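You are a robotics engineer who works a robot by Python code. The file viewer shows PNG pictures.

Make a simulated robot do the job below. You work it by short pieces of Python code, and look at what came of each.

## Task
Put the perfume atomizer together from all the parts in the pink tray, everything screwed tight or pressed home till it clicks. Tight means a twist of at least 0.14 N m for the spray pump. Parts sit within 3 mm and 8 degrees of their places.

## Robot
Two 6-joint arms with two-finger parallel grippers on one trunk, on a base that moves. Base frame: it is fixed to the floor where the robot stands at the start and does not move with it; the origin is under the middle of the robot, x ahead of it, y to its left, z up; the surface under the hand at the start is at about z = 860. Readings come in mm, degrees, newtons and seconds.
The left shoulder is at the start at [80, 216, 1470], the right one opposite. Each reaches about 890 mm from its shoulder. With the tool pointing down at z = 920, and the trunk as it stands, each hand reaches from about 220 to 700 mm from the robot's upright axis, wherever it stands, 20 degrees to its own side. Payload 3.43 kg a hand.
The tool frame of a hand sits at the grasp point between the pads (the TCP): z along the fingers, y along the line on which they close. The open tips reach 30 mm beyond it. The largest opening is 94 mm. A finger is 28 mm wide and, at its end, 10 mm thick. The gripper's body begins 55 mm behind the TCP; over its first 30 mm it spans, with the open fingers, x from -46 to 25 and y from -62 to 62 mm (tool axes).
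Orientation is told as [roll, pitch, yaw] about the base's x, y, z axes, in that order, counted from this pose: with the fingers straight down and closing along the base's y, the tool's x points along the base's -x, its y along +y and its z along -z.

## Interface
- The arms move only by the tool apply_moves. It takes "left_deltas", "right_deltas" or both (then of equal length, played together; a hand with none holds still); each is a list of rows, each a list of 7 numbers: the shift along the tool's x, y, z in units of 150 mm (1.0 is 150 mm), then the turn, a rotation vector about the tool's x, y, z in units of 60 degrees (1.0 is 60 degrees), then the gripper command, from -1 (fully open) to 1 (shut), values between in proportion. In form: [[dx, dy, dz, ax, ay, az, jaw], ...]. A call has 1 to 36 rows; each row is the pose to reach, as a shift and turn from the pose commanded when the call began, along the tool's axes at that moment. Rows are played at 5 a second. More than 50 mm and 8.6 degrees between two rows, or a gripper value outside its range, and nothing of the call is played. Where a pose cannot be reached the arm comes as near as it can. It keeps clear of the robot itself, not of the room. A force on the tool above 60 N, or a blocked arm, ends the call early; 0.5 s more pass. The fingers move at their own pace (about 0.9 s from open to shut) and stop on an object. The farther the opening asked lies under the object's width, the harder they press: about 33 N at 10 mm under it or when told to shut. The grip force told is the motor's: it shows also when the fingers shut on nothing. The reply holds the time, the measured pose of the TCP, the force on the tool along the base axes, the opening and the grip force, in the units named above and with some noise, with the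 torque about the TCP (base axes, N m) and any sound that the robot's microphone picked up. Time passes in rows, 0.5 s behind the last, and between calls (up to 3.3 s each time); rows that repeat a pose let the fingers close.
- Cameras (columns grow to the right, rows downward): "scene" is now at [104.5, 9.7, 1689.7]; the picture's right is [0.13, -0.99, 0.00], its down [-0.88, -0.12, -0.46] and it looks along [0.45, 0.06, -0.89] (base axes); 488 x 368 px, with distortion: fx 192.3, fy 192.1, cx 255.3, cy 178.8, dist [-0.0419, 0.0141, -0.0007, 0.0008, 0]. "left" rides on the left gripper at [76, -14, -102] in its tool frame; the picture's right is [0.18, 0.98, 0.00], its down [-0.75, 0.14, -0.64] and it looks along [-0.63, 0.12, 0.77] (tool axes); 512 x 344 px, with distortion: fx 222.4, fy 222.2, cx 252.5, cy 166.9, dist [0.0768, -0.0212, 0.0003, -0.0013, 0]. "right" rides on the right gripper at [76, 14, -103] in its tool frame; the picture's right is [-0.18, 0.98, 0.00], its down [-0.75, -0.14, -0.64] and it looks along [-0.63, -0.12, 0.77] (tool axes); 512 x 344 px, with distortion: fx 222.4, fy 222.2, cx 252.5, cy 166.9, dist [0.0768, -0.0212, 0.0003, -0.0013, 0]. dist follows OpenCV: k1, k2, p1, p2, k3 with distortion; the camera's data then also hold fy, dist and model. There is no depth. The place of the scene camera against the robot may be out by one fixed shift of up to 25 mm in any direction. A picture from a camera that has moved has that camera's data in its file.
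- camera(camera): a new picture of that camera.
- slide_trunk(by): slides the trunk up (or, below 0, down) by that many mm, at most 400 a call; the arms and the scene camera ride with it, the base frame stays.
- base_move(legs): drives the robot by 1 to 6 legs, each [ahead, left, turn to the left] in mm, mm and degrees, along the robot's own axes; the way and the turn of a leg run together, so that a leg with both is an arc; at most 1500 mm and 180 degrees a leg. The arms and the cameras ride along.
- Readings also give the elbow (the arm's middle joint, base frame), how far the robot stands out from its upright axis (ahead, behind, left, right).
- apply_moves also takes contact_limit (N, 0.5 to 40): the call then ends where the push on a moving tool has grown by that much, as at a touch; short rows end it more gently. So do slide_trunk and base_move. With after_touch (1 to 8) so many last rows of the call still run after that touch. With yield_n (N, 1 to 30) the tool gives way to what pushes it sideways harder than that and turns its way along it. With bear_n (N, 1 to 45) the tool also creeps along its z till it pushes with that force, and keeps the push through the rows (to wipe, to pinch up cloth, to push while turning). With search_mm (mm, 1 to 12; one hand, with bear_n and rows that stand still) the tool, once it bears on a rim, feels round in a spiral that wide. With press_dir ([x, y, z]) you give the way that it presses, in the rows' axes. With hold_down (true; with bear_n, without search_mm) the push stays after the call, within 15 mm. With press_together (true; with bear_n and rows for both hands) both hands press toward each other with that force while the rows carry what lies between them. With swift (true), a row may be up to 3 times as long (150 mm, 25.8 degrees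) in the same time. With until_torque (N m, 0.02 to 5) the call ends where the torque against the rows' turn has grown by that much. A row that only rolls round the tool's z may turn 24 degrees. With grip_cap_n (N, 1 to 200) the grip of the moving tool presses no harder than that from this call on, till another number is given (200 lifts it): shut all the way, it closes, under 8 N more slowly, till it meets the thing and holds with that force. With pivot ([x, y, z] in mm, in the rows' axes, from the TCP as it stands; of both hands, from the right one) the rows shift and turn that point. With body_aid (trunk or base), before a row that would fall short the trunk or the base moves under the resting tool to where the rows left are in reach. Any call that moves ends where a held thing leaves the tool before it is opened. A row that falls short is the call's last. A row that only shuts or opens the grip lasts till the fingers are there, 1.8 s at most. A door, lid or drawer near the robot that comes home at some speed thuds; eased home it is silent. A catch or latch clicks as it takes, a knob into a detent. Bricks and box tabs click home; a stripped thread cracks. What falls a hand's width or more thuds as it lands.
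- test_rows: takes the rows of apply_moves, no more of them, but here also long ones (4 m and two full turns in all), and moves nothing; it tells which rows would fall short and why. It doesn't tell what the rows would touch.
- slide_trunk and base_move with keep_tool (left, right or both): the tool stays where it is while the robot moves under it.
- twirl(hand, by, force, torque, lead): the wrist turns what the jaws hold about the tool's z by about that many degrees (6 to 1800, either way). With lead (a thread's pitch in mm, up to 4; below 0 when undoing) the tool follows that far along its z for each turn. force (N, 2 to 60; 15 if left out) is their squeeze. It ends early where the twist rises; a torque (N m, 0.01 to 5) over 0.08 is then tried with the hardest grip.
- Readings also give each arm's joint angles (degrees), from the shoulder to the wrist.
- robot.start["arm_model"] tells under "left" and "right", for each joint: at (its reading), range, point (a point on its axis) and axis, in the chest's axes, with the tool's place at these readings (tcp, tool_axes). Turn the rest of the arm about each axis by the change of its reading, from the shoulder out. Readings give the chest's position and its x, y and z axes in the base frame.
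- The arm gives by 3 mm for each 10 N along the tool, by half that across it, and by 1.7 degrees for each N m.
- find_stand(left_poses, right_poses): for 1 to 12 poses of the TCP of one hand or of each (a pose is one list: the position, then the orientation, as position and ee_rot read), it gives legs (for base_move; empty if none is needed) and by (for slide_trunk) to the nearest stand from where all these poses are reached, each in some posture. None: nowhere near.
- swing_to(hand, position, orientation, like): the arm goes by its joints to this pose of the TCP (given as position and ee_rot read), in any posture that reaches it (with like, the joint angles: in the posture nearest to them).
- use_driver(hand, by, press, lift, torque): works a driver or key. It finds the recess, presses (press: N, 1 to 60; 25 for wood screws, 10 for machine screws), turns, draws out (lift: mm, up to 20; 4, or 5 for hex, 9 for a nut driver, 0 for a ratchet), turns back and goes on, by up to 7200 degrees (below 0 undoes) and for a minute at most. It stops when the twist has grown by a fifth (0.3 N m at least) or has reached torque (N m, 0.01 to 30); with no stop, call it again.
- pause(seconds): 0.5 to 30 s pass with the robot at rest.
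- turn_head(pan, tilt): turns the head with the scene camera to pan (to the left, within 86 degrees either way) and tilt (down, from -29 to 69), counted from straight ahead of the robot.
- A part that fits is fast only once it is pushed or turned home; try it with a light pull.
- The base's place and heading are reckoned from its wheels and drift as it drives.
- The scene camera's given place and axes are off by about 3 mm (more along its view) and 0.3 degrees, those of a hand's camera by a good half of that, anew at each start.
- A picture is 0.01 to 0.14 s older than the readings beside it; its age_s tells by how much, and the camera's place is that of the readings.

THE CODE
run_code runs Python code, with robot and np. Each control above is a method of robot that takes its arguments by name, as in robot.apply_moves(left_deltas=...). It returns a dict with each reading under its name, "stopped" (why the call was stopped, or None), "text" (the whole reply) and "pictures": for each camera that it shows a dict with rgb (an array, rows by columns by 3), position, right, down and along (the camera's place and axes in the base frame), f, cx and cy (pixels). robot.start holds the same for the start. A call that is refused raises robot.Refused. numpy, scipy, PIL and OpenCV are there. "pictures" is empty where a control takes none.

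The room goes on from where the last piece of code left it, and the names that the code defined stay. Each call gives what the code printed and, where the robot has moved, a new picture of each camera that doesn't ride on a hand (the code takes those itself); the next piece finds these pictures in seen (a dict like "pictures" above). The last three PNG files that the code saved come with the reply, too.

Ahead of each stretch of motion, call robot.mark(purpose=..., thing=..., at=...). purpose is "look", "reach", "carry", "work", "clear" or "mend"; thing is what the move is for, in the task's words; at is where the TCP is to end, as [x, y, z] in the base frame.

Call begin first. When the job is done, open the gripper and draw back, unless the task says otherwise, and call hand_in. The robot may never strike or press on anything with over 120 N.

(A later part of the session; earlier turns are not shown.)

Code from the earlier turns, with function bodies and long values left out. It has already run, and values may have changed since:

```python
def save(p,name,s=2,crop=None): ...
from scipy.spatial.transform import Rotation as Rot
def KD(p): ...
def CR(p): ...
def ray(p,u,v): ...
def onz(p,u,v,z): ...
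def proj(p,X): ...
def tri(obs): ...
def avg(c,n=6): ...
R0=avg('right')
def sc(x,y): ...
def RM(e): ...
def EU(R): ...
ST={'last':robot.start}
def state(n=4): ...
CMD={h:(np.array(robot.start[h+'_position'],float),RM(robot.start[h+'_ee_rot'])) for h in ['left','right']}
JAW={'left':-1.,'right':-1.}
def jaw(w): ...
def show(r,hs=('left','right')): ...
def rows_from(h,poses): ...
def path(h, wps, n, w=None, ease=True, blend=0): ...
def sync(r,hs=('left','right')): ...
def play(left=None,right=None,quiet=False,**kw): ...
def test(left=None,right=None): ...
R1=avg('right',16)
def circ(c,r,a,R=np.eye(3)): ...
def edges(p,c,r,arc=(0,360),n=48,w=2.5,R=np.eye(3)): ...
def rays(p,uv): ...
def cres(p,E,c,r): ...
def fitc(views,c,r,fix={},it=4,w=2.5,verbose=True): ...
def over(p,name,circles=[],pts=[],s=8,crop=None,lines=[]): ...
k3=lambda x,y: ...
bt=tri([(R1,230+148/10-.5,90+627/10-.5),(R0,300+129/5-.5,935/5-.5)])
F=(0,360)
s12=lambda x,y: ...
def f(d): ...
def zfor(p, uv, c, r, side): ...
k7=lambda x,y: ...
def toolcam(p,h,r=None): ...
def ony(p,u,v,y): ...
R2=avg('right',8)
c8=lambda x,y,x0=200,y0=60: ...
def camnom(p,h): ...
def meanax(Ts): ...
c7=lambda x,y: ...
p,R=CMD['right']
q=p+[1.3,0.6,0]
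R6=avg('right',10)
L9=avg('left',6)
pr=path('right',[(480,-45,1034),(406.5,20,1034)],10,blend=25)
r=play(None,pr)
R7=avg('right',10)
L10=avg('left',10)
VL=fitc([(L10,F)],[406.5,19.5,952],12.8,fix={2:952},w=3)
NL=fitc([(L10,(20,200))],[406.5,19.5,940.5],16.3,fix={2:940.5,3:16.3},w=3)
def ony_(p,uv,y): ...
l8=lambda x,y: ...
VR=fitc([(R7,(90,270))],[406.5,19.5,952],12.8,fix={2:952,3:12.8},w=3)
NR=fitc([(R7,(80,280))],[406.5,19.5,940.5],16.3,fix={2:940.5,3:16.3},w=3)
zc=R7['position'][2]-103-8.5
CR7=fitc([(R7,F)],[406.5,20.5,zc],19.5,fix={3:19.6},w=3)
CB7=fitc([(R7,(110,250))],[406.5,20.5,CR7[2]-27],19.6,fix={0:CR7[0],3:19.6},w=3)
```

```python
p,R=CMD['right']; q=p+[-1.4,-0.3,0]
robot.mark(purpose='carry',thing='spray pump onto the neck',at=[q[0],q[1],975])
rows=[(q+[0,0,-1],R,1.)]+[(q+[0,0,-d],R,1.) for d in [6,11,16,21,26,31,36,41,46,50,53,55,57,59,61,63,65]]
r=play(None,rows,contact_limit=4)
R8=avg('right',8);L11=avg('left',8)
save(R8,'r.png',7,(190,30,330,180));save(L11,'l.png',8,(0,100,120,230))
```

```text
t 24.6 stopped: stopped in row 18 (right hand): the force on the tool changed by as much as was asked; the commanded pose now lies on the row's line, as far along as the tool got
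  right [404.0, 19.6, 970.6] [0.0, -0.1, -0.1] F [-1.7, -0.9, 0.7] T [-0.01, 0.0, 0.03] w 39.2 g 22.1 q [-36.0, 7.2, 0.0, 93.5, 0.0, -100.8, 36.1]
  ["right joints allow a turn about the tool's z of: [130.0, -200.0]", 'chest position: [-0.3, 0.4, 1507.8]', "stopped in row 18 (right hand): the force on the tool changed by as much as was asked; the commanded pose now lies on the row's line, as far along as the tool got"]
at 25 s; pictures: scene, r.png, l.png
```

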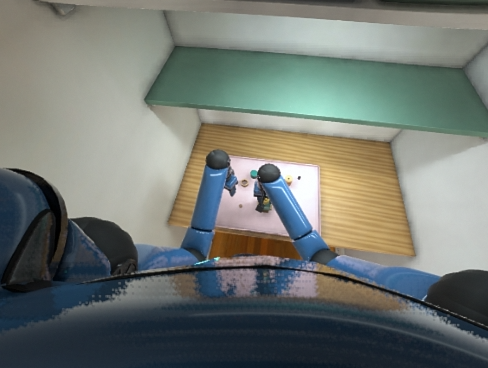

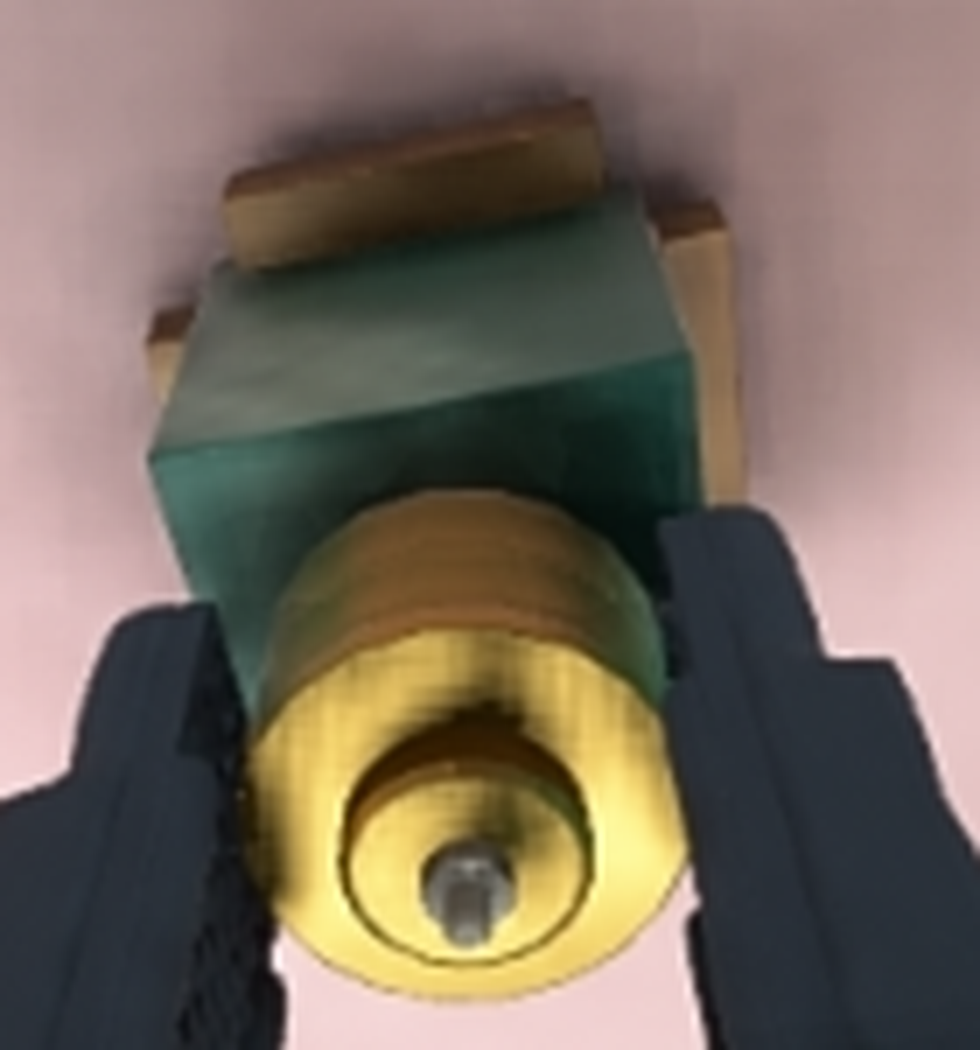

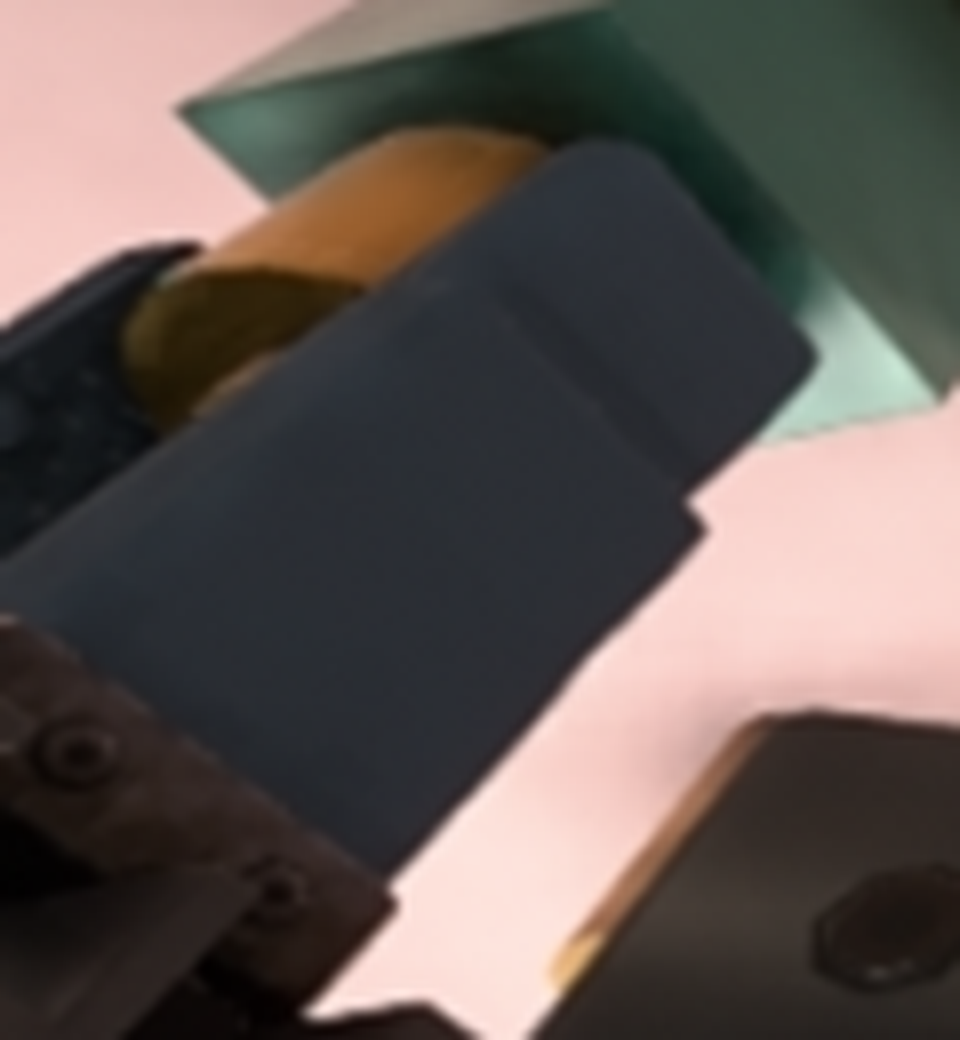

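```python
CMD['right']=(np.array([q[0],q[1],971.2]),R)
AXL=np.array([408.15,19.5,0])
print('bottom',zfor(L11,l8(465,126),AXL,19.6,-1),'top',zfor(L11,l8(260,269),AXL,19.6,-1))
print('neck base in L10',zfor(L10,l8(590,162),AXL,16.3,-1), 'corner',[onz(L11,*l8(*uv),929.6).round(1) for uv in [(178,108),(943,398)]])
r7=lambda x,y:(190+(x+.5)/7-.5,30+(y+.5)/7-.5)
for a,b in [((218,250),(152,457)),((624,162),(692,351))]:
    print(tri([(R7,*r7(*a)),(R8,*r7(*b))]))
for z in [927,929.6]: print([onz(R8,*r7(*uv),z).round(1) for uv in [(152,457),(692,351)]])
print(R8['position'])
```

```text
bottom 934.3430198659595 top 962.5210754675029
neck base in L10 931.075165577294 corner [array([382.5,  -6.1, 929.6]), array([433.1,  45.8, 929.6])]
(array([382.61914208,  -4.39565094, 922.69477493]), [array([-0.5, -0.2]), array([0.6, 0.3])])
(array([382.82270784,  48.2246726 , 920.6961349 ]), [array([ 0.2, -0.1]), array([-0.3,  0.2])])
[array([380.8,  -3.6, 927. ]), array([380.5,  47.9, 927. ])]
[array([379.9,  -3. , 929.6]), array([379.5,  47.6, 929.6])]
[ 327.5   34.4 1073.2]
at 25 s; pictures: none, as the robot has not moved
```

```python
def Rz(a): return Rot.from_euler('z',a,degrees=True).as_matrix()
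p,R=CMD['right']
for a in [-60,-90,-120,150,180]:
    n=int(abs(a)/15); print(a,end=' '); test(None,[(p,Rz(a*i/n)@R,1.) for i in range(1,n+1)])
save(avg('scene',6),'s.png',8,(195,135,320,240))
save(L11,'l.png',2)
```

```text
-60 every row is in reach
-90 every row is in reach
-120 every row is in reach
150 every row is in reach
180 every row is in reach
at 25 s; pictures: scene, s.png, l.png
```

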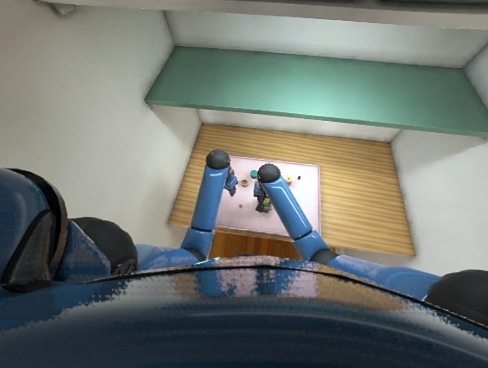

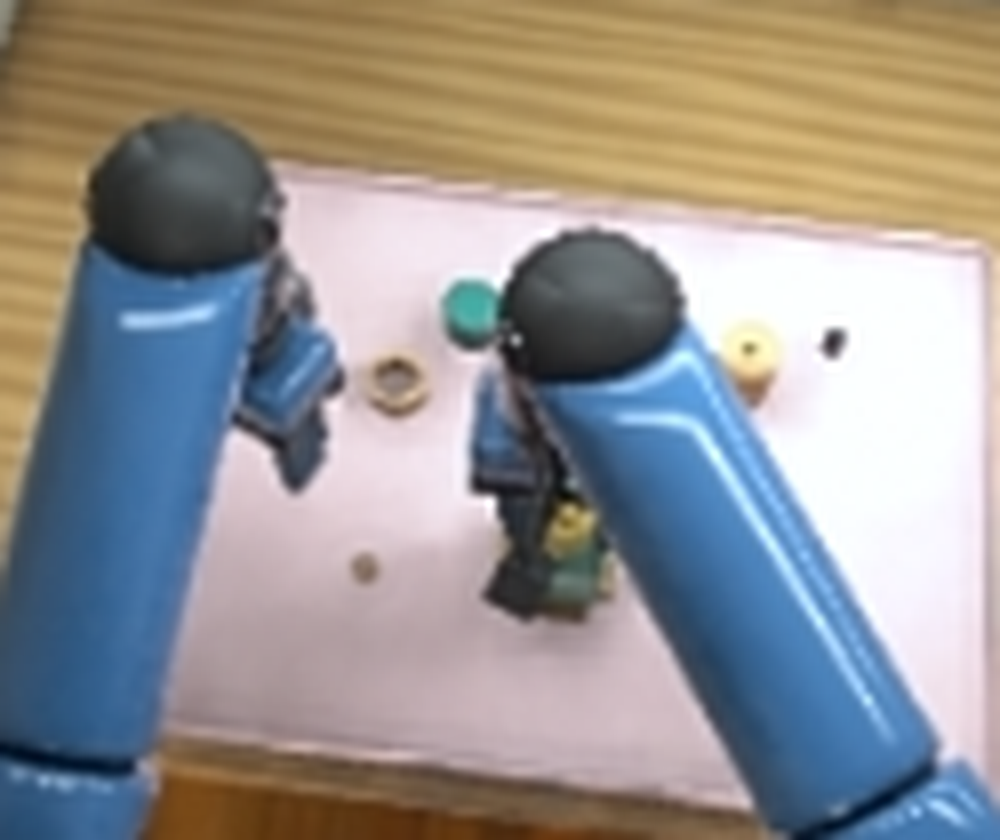

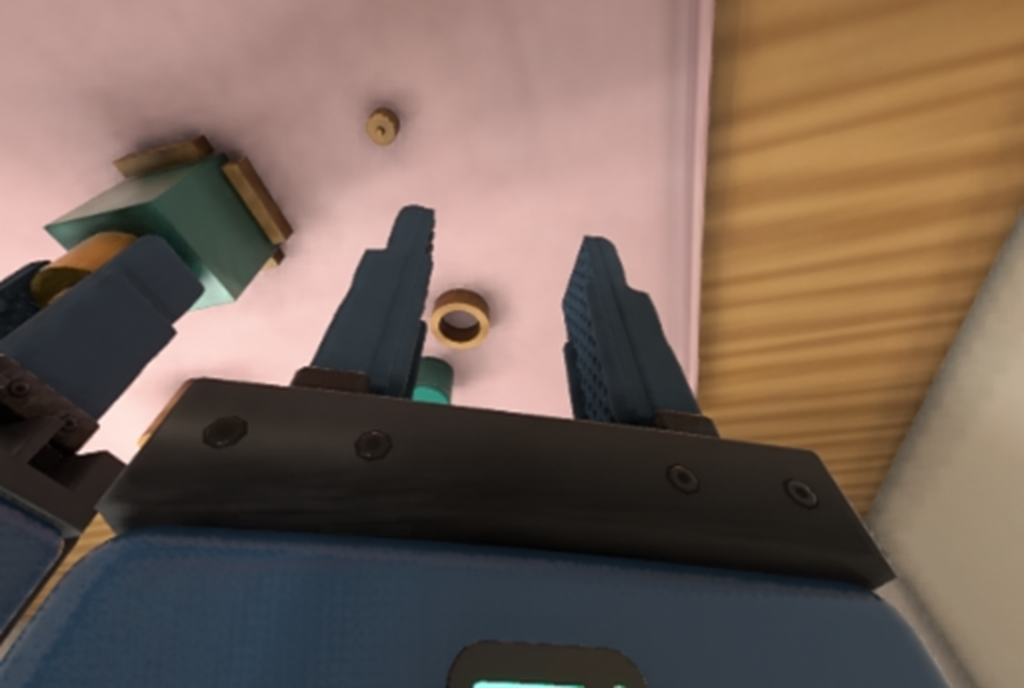

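```python
robot.mark(purpose='work',thing='spray pump',at=[406.8,19.8,966])
rows=[[0,0,0,0,0,a/60,1.] for a in [6,14,22,30,38,46,54,60]]
r=robot.apply_moves(right_deltas=rows,pivot=[-2,0,0],bear_n=4,until_torque=0.12);ST['last']=r;show(r,['right'])
R9=avg('right',8);L12=avg('left',8)
save(R9,'r.png',7,(190,30,330,180));save(L12,'l.png',8,(0,100,120,230))
```

```text
t 26.6 stopped: None
  right [406.6, 22.1, 970.0] [0.1, 0.2, -60.0] F [-1.3, 3.1, 3.1] T [0.0, -0.12, 0.03] w 39.2 g 22.5 q [-36.0, 7.6, 0.0, 93.1, 0.2, -100.6, 96.1]
  ["right joints allow a turn about the tool's z of: [70.0, -260.0]", 'chest position: [0.2, 0.8, 1507.7]']
at 27 s; pictures: scene, r.png, l.png
```

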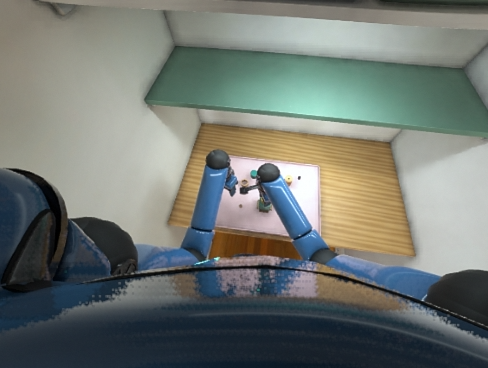

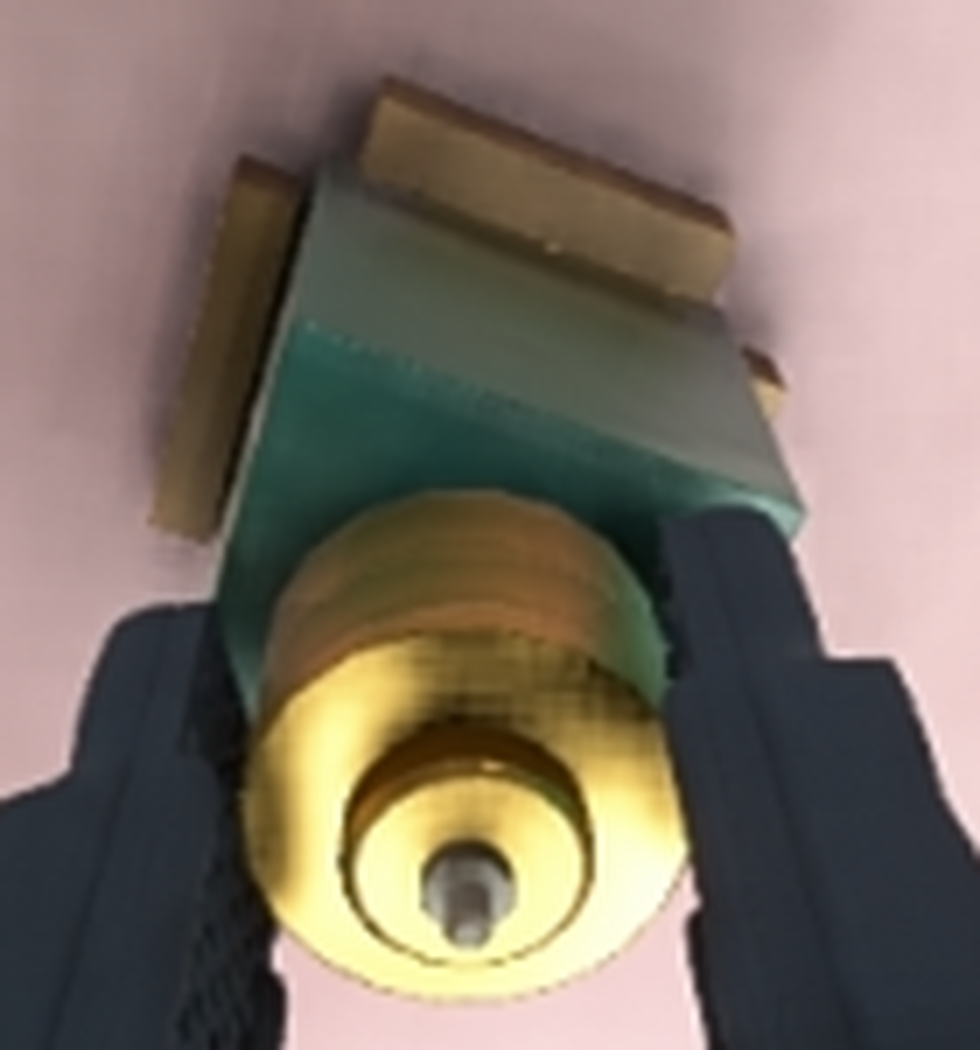

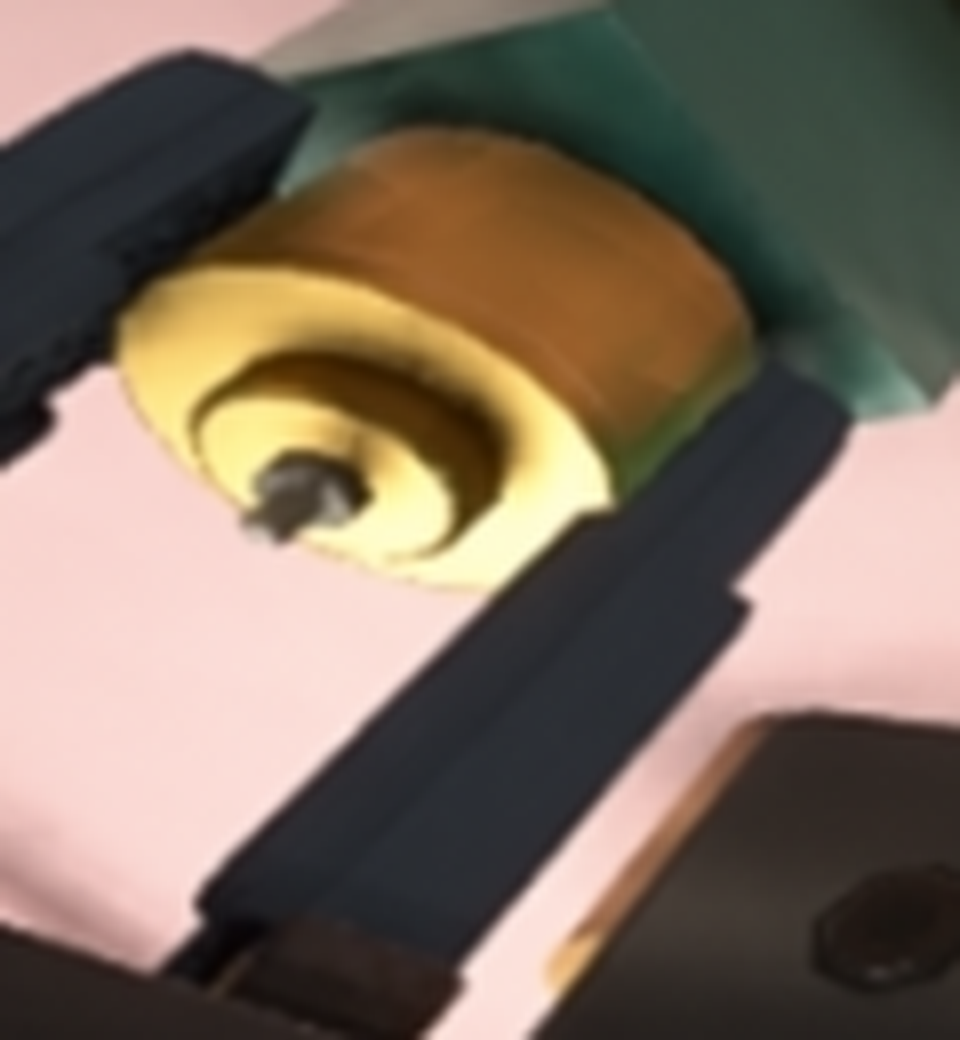

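```python
CMD['right']=(np.array([406.1,21.4,970.3]),RM([0,0,-60]))
p,R=CMD['right']; tgt=np.array([407.0,20.1,970.5])
rows=[(p,R,jaw(50))]+[(p,Rz(a)@R,jaw(50)) for a in [12,35,58,81,104,127,143]]
rows+=[(tgt,Rz(150)@R,jaw(50))]
r=play(None,rows)
R10=avg('right',8);L13=avg('left',8)
save(R10,'r.png',7,(190,30,330,180));save(L13,'l.png',8,(0,100,120,230))
T=camnom(R10,'right');fitc([(T,F)],[0,1.5,10],19.6,fix={3:19.6},w=4)
T=camnom(R9,'right');fitc([(T,F)],[-2,1.5,10],19.6,fix={3:19.6},w=4)
```

```text
t 29.4 stopped: None
  right [408.6, 19.3, 968.9] [0.4, -0.1, 90.3] F [0.9, -1.3, 0.0] T [0.02, -0.01, 0.03] w 50.3 g 0.0 q [-35.6, 7.6, 0.0, 92.9, 0.3, -100.6, -54.7]
  ["right joints allow a turn about the tool's z of: [220.0, -110.0]", 'chest position: [0.0, 0.4, 1507.8]']
[ 1.93  0.96  7.36 19.6 ] rms 0.28 [44]
[-2.13  1.67 10.11 19.6 ] rms 0.2 [43]
at 29 s; pictures: scene, r.png, l.png
```

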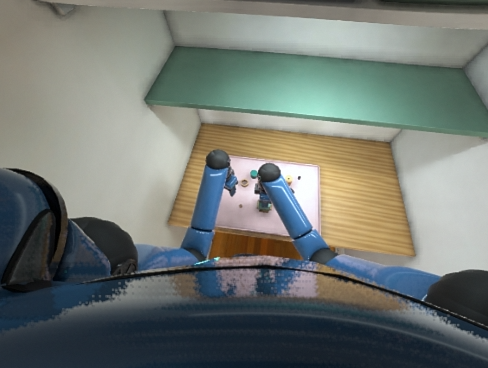

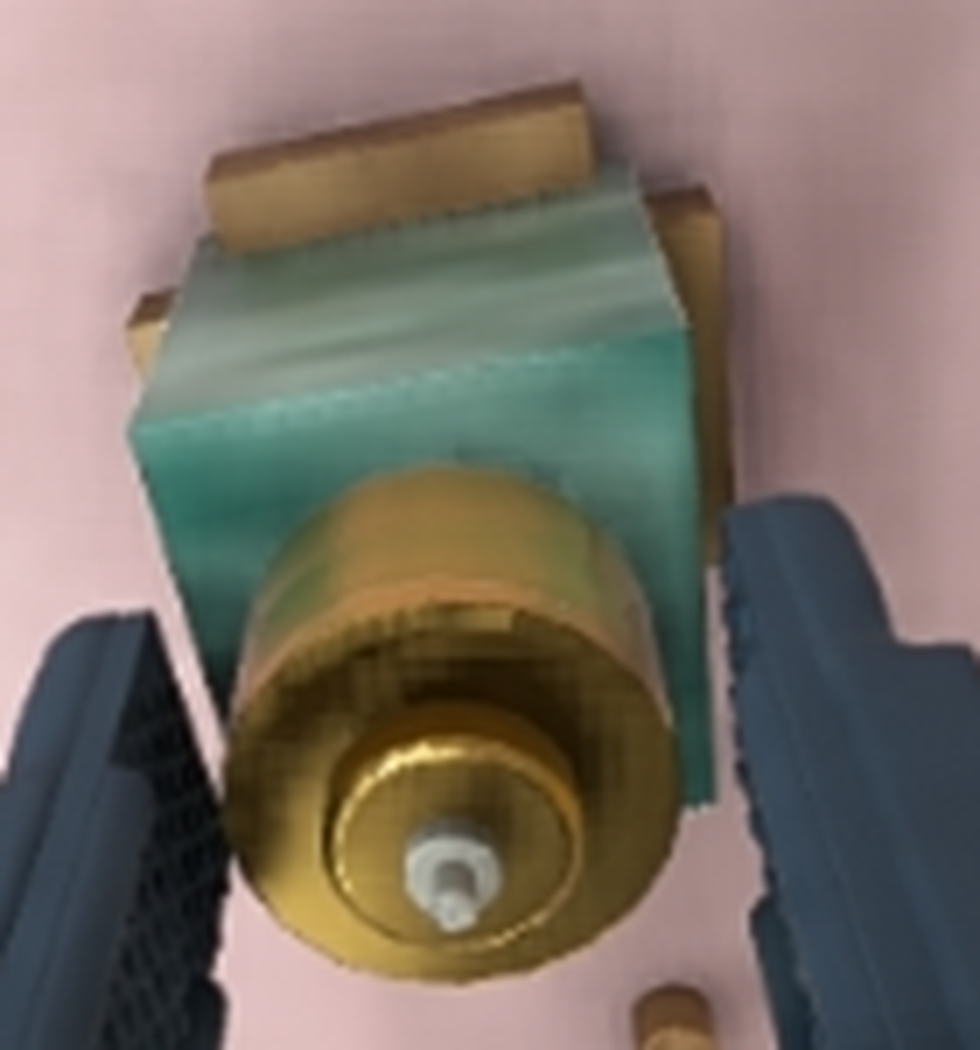

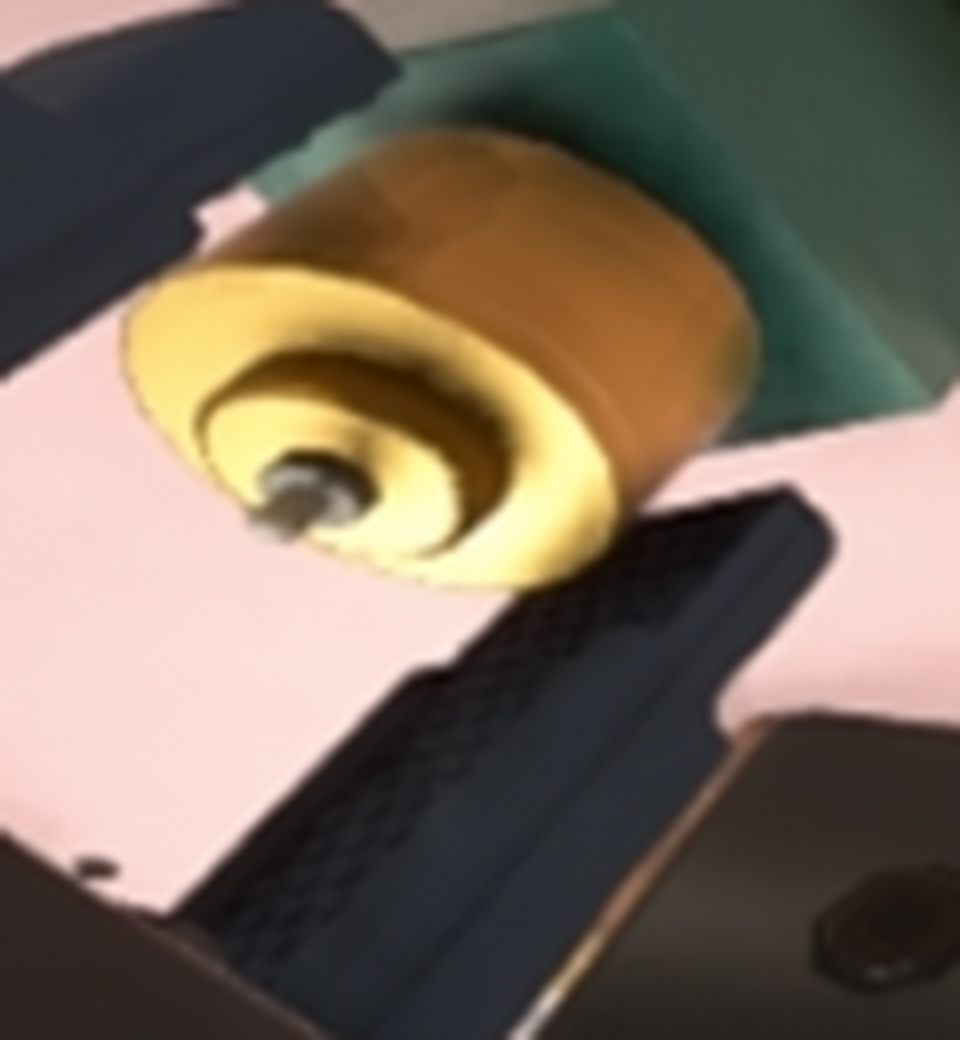

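```python
robot.mark(purpose='work',thing='spray pump',at=[407,20,965])
r=robot.twirl(hand='right',by=900,force=15,torque=0.2,lead=2.5);ST['last']=r;show(r,['right'])
R11=avg('right',8);L14=avg('left',8)
save(R11,'r.png',7,(190,30,330,180));save(L14,'l.png',8,(0,100,120,230))
```

```text
t 89.5 stopped: the twist at the wrist rose to the torque asked for
  right [408.3, 21.7, 965.3] [0.1, 0.5, 13.3] F [1.1, -0.2, -0.2] T [-0.03, 0.03, -0.01] w 59.6 g 0.0 q [-35.6, 7.9, 0.0, 91.7, 0.4, -99.9, 22.3]
  ['chest position: [0.0, 0.4, 1507.8]', 'fingers rolled: 841.0', 'strokes: 7', 'stopped: the twist at the wrist rose to the torque asked for']
at 90 s; pictures: scene, r.png, l.png
```

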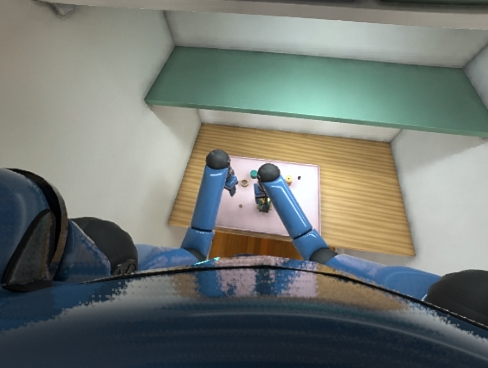

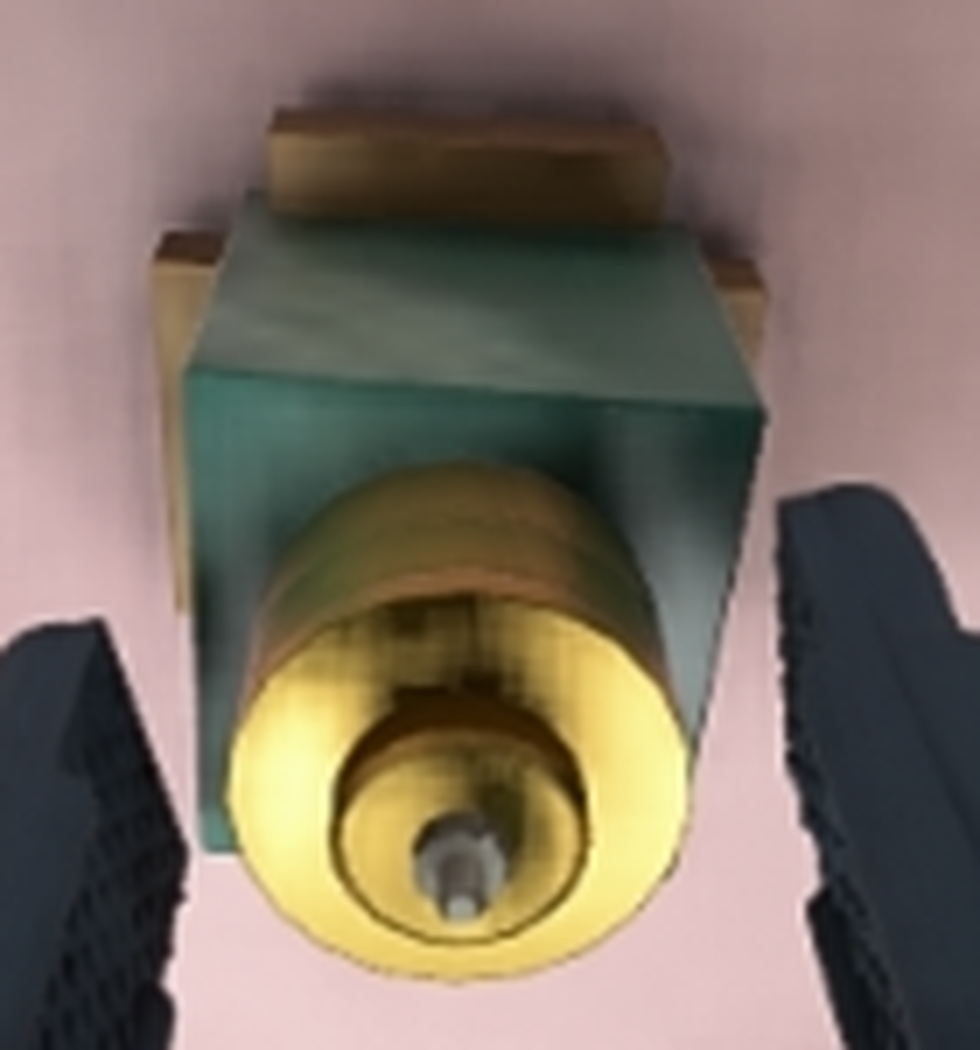

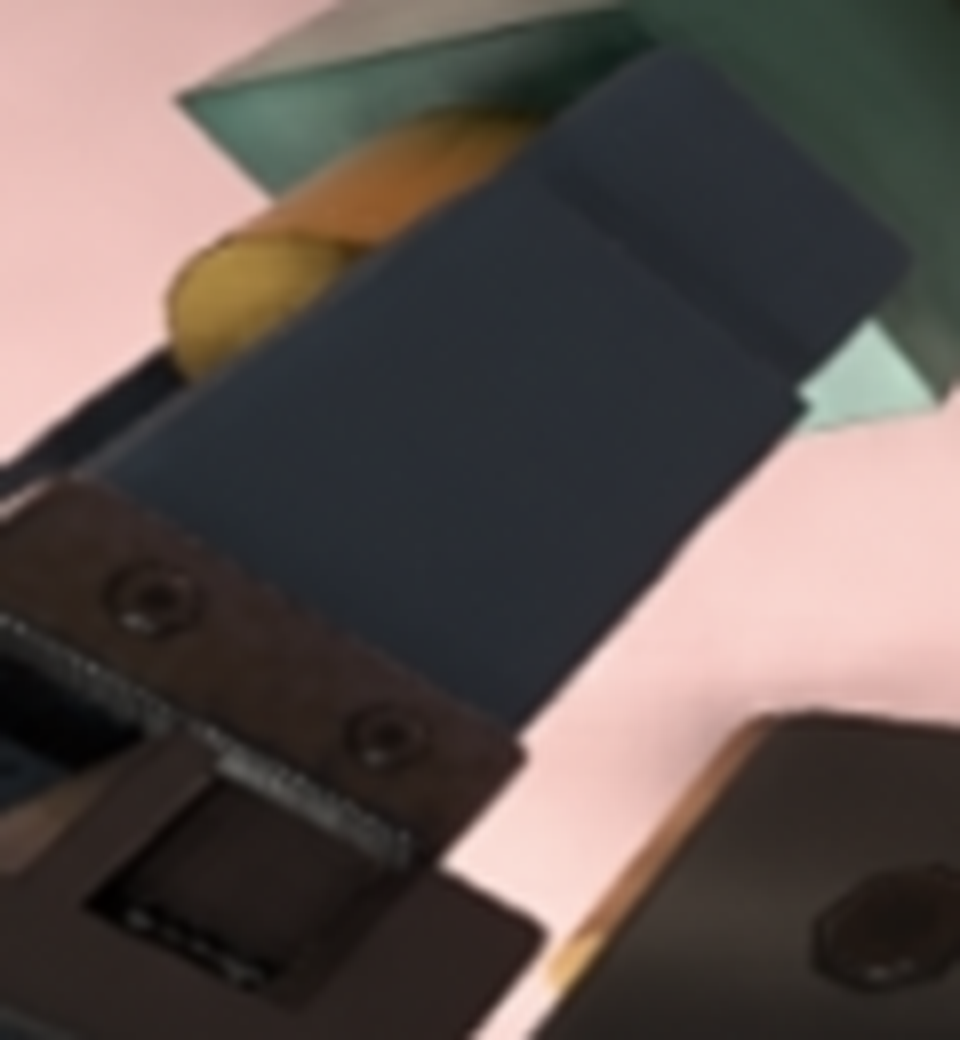

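```python
print('bottom',zfor(L14,l8(490,108),AXL,19.6,-1),'top',zfor(L14,l8(285,234),AXL,19.6,-1))
sync(r,['right']);JAW['right']=jaw(59.6)
C13=fitc([(L13,F)],[408.1,19.5,962],19.6,fix={1:19.8},w=3)
S13=fitc([(L13,F)],[408.1,19.5,968],10,fix={1:19.8},w=3)
for uv in [(318,490),(275,527)]: print(ony(L13,*l8(*uv),19.8).round(1))
B=fitc([(R0,F),(R1,F),(R2,F)],bt[0],5.8,w=2)
for p,n in [(R1,'a'),(R2,'b'),(R0,'c')]: over(p,n+'.png',[B,[B[0],B[1],871,B[3]]],s=24)
```

```text
bottom 930.4408404227356 top 956.5303125236594
[407.95  19.8  962.33  19.97] rms 0.32 [39]
[408.61  19.8  968.14   9.83] rms 0.44 [37]
[408.3  19.8 970.3]
[408.4  19.8 975.7]
[ 570.94 -135.63  881.35    6.5 ] rms 0.53 [42, 41, 42]
at 90 s; pictures: a.png, b.png, c.png
```

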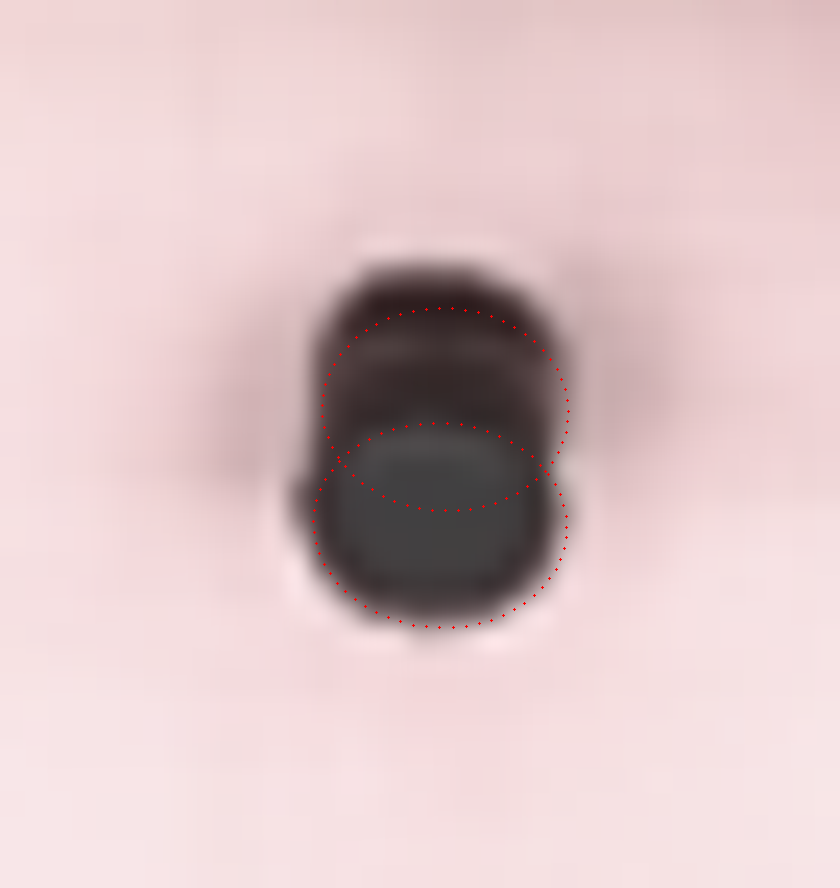

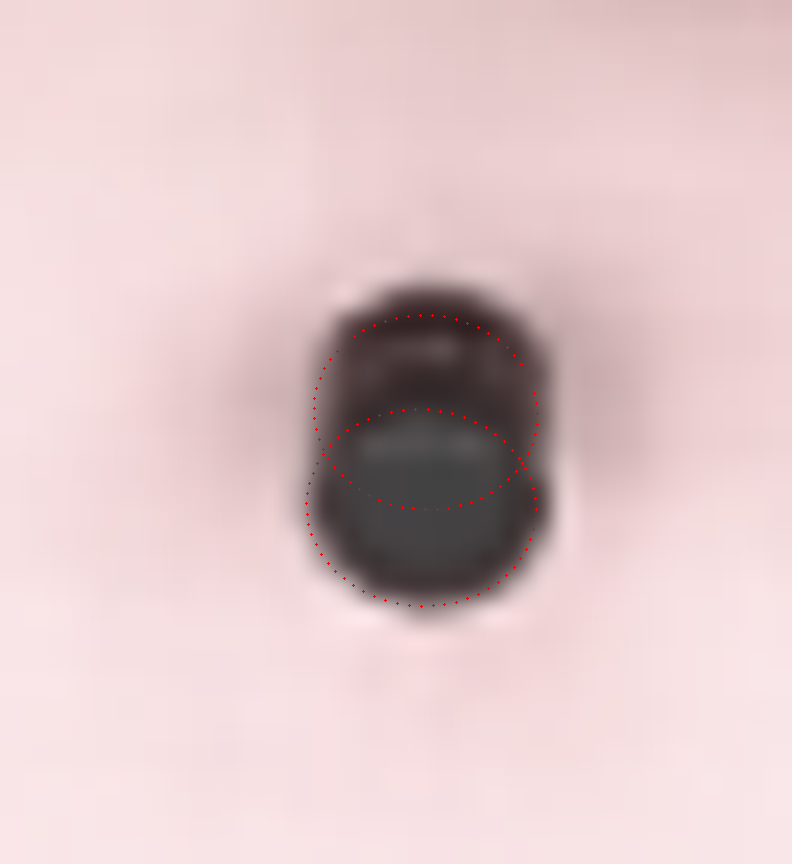

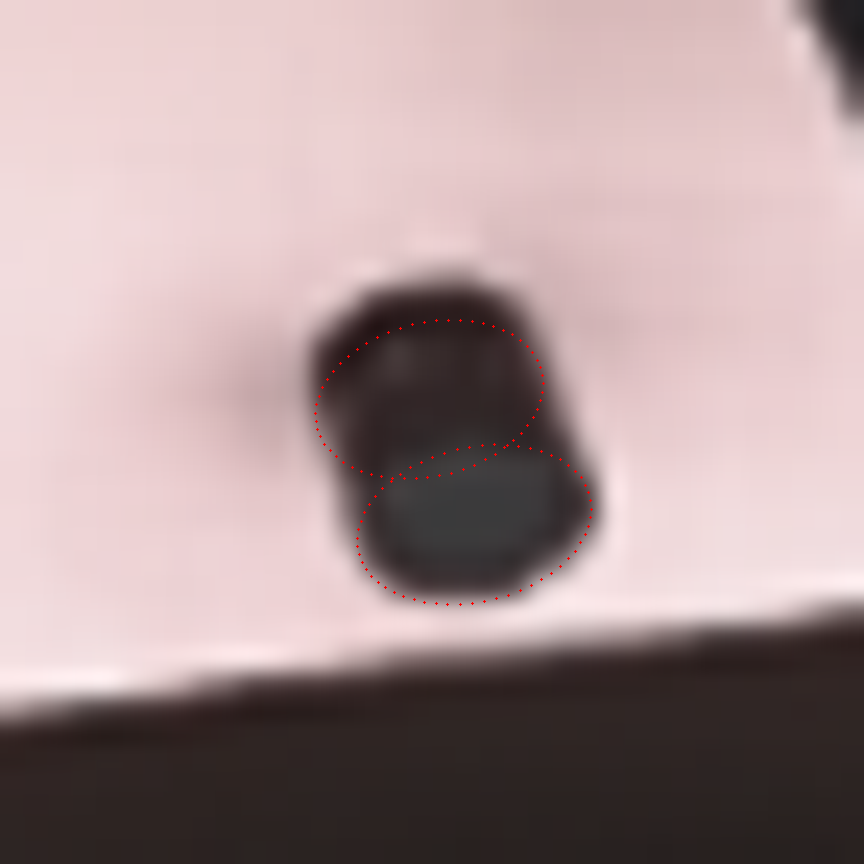

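```python
p,R=CMD['right']
pr=path('right',[(p[0],p[1],1016),(555,-132,985),((568.5,-135.8,922),(0,0,0))],15,w=59.6,blend=18)
pr=[(a,b,jaw(59.6) if i<4 else jaw(30)) for i,(a,b,c) in enumerate(pr)]
print(np.array([a for a,b,c in pr]).round());test(None,pr)
robot.mark(purpose='reach',thing='spray button',at=[568.5,-135.8,903])
r=play(None,pr)
R12=avg('right',10);L15=avg('left',10)
save(R12,'r.png',9,(200,60,320,170));save(L15,'l.png',8,(0,100,120,230))
```

```text
[[ 408.   22.  978.]
 [ 408.   22.  995.]
 [ 412.   18. 1010.]
 [ 423.    6. 1013.]
 [ 440.  -12. 1009.]
 [ 458.  -31. 1005.]
 [ 477.  -50. 1001.]
 [ 496.  -70.  998.]
 [ 514.  -89.  994.]
 [ 532. -108.  990.]
 [ 548. -125.  985.]
 [ 558. -133.  971.]
 [ 562. -134.  951.]
 [ 566. -135.  935.]
 [ 568. -136.  922.]]
every row is in reach
t 92.9 stopped: None
  right [569.6, -135.9, 921.4] [0.2, 0.0, 0.2] F [-0.5, -0.4, 0.2] T [-0.02, -0.04, 0.01] w 29.9 g 0.0 q [-9.2, 24.2, 0.0, 60.7, 0.2, -84.8, 8.8]
  ["right joints allow a turn about the tool's z of: [160.0, -180.0]", 'chest position: [0.9, 0.8, 1507.6]']
at 93 s; pictures: scene, r.png, l.png
```

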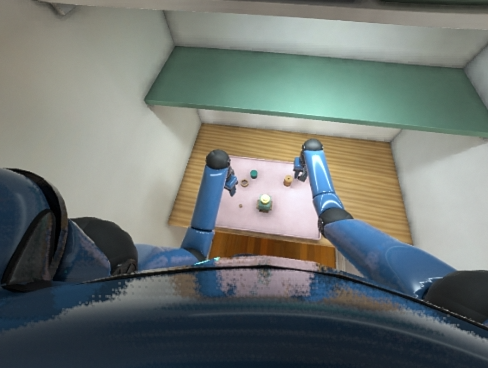

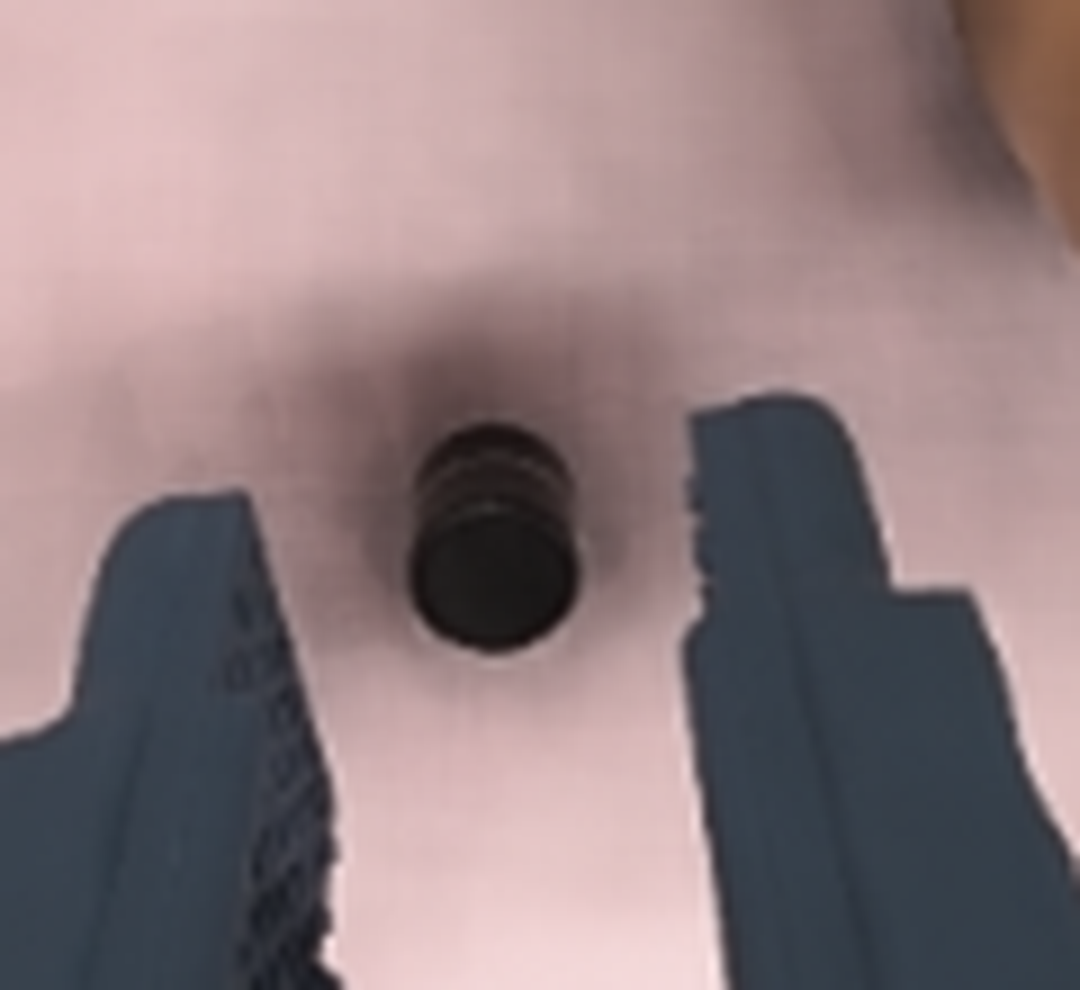

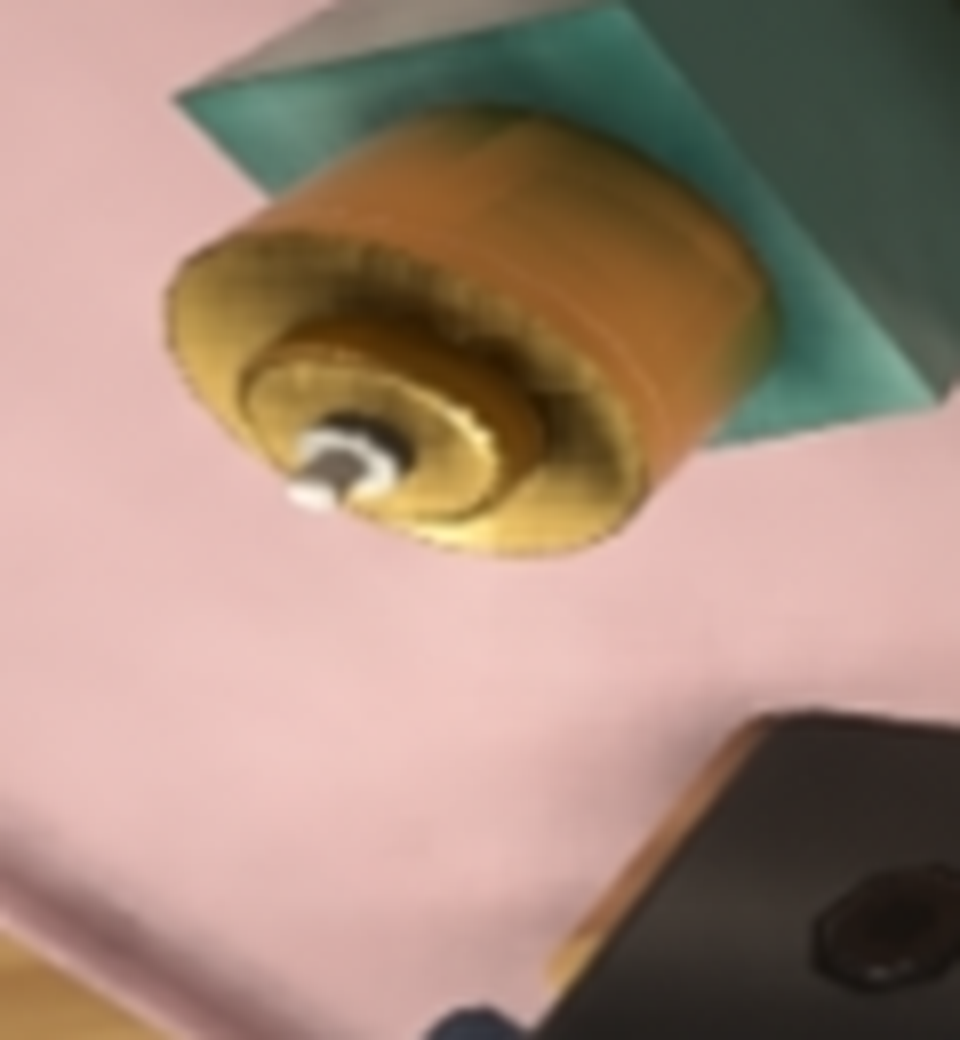

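```python
c9=lambda x,y:(200+(x+.5)/9-.5,60+(y+.5)/9-.5)
for z in [881,883,885,887]:
    b=fitc([(R12,(-110,110))],onz(R12,*c9(495,577),z),6.4,fix={2:z},w=2,verbose=False)
    print(b.round(2),'base z',zfor(R12,c9(492,423),b,b[3],-1).round(1))
B2=fitc([(R0,(-100,100)),(R1,(-100,100)),(R12,(-100,100))],B[:3],6.4,w=2)
print(R12['position'])
T=camnom(R12,'right');print([onz(T,*c9(*uv),29).round(1) for uv in [(246,492),(693,415),(338,840)]])
C15=fitc([(L15,F)],[408.1,19.8,957],19.6,fix={1:19.8},w=3)
for uv in [(348,458),(312,494)]: print(ony(L15,*l8(*uv),19.8).round(1))
```

```text
[ 570.8  -135.45  881.      6.76] base z 867.6
[ 569.7  -135.27  883.      6.67] base z 869.8
[ 568.6  -135.1   885.      6.58] base z 872.0
[ 567.51 -134.92  887.      6.48] base z 874.2
[ 570.36 -135.64  881.66    6.67] rms 0.27 [48, 48, 48]
[ 493.3 -123.1 1022.5]
[array([ 14.2, -14.3,  29. ]), array([14.2, 17.7, 29. ]), array([-16.9, -14.9,  29. ])]
[408.2   19.8  956.99  20.15] rms 0.26 [43]
[408.   19.8 966. ]
[408.4  19.8 971.1]
at 93 s; pictures: none, as the robot has not moved
```

```python
p,R=CMD['right']; q=p+[0.4,0.1,-17.5]
r=play(None,path('right',[q],4,ease=False),contact_limit=6)
if not r['stopped']:
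    r=play(None,[(q,R,1.),(q,R,1.)],grip_cap_n=200)
R13=avg('right',10);save(R13,'r.png',9,(200,60,320,170))
```

```text
t 94.1 stopped: None
  right [569.4, -134.9, 903.3] [0.2, -0.1, 0.5] F [-0.2, 0.0, -0.2] T [0.03, -0.02, -0.01] w 29.9 g 0.0 q [-9.3, 25.0, 0.0, 56.2, 0.2, -81.0, 8.9]
  ["right joints allow a turn about the tool's z of: [160.0, -180.0]", 'chest position: [0.8, 0.9, 1507.6]']
t 95.3 stopped: None
  right [569.6, -134.8, 903.0] [0.2, -0.1, 0.5] F [-0.1, 0.0, -0.6] T [0.01, 0.01, 0.0] w 12.8 g 32.7 q [-9.3, 25.1, 0.0, 56.0, 0.1, -80.9, 8.9]
  ["right joints allow a turn about the tool's z of: [160.0, -180.0]", 'chest position: [0.6, 0.9, 1507.6]']
at 95 s; pictures: scene, r.png
```

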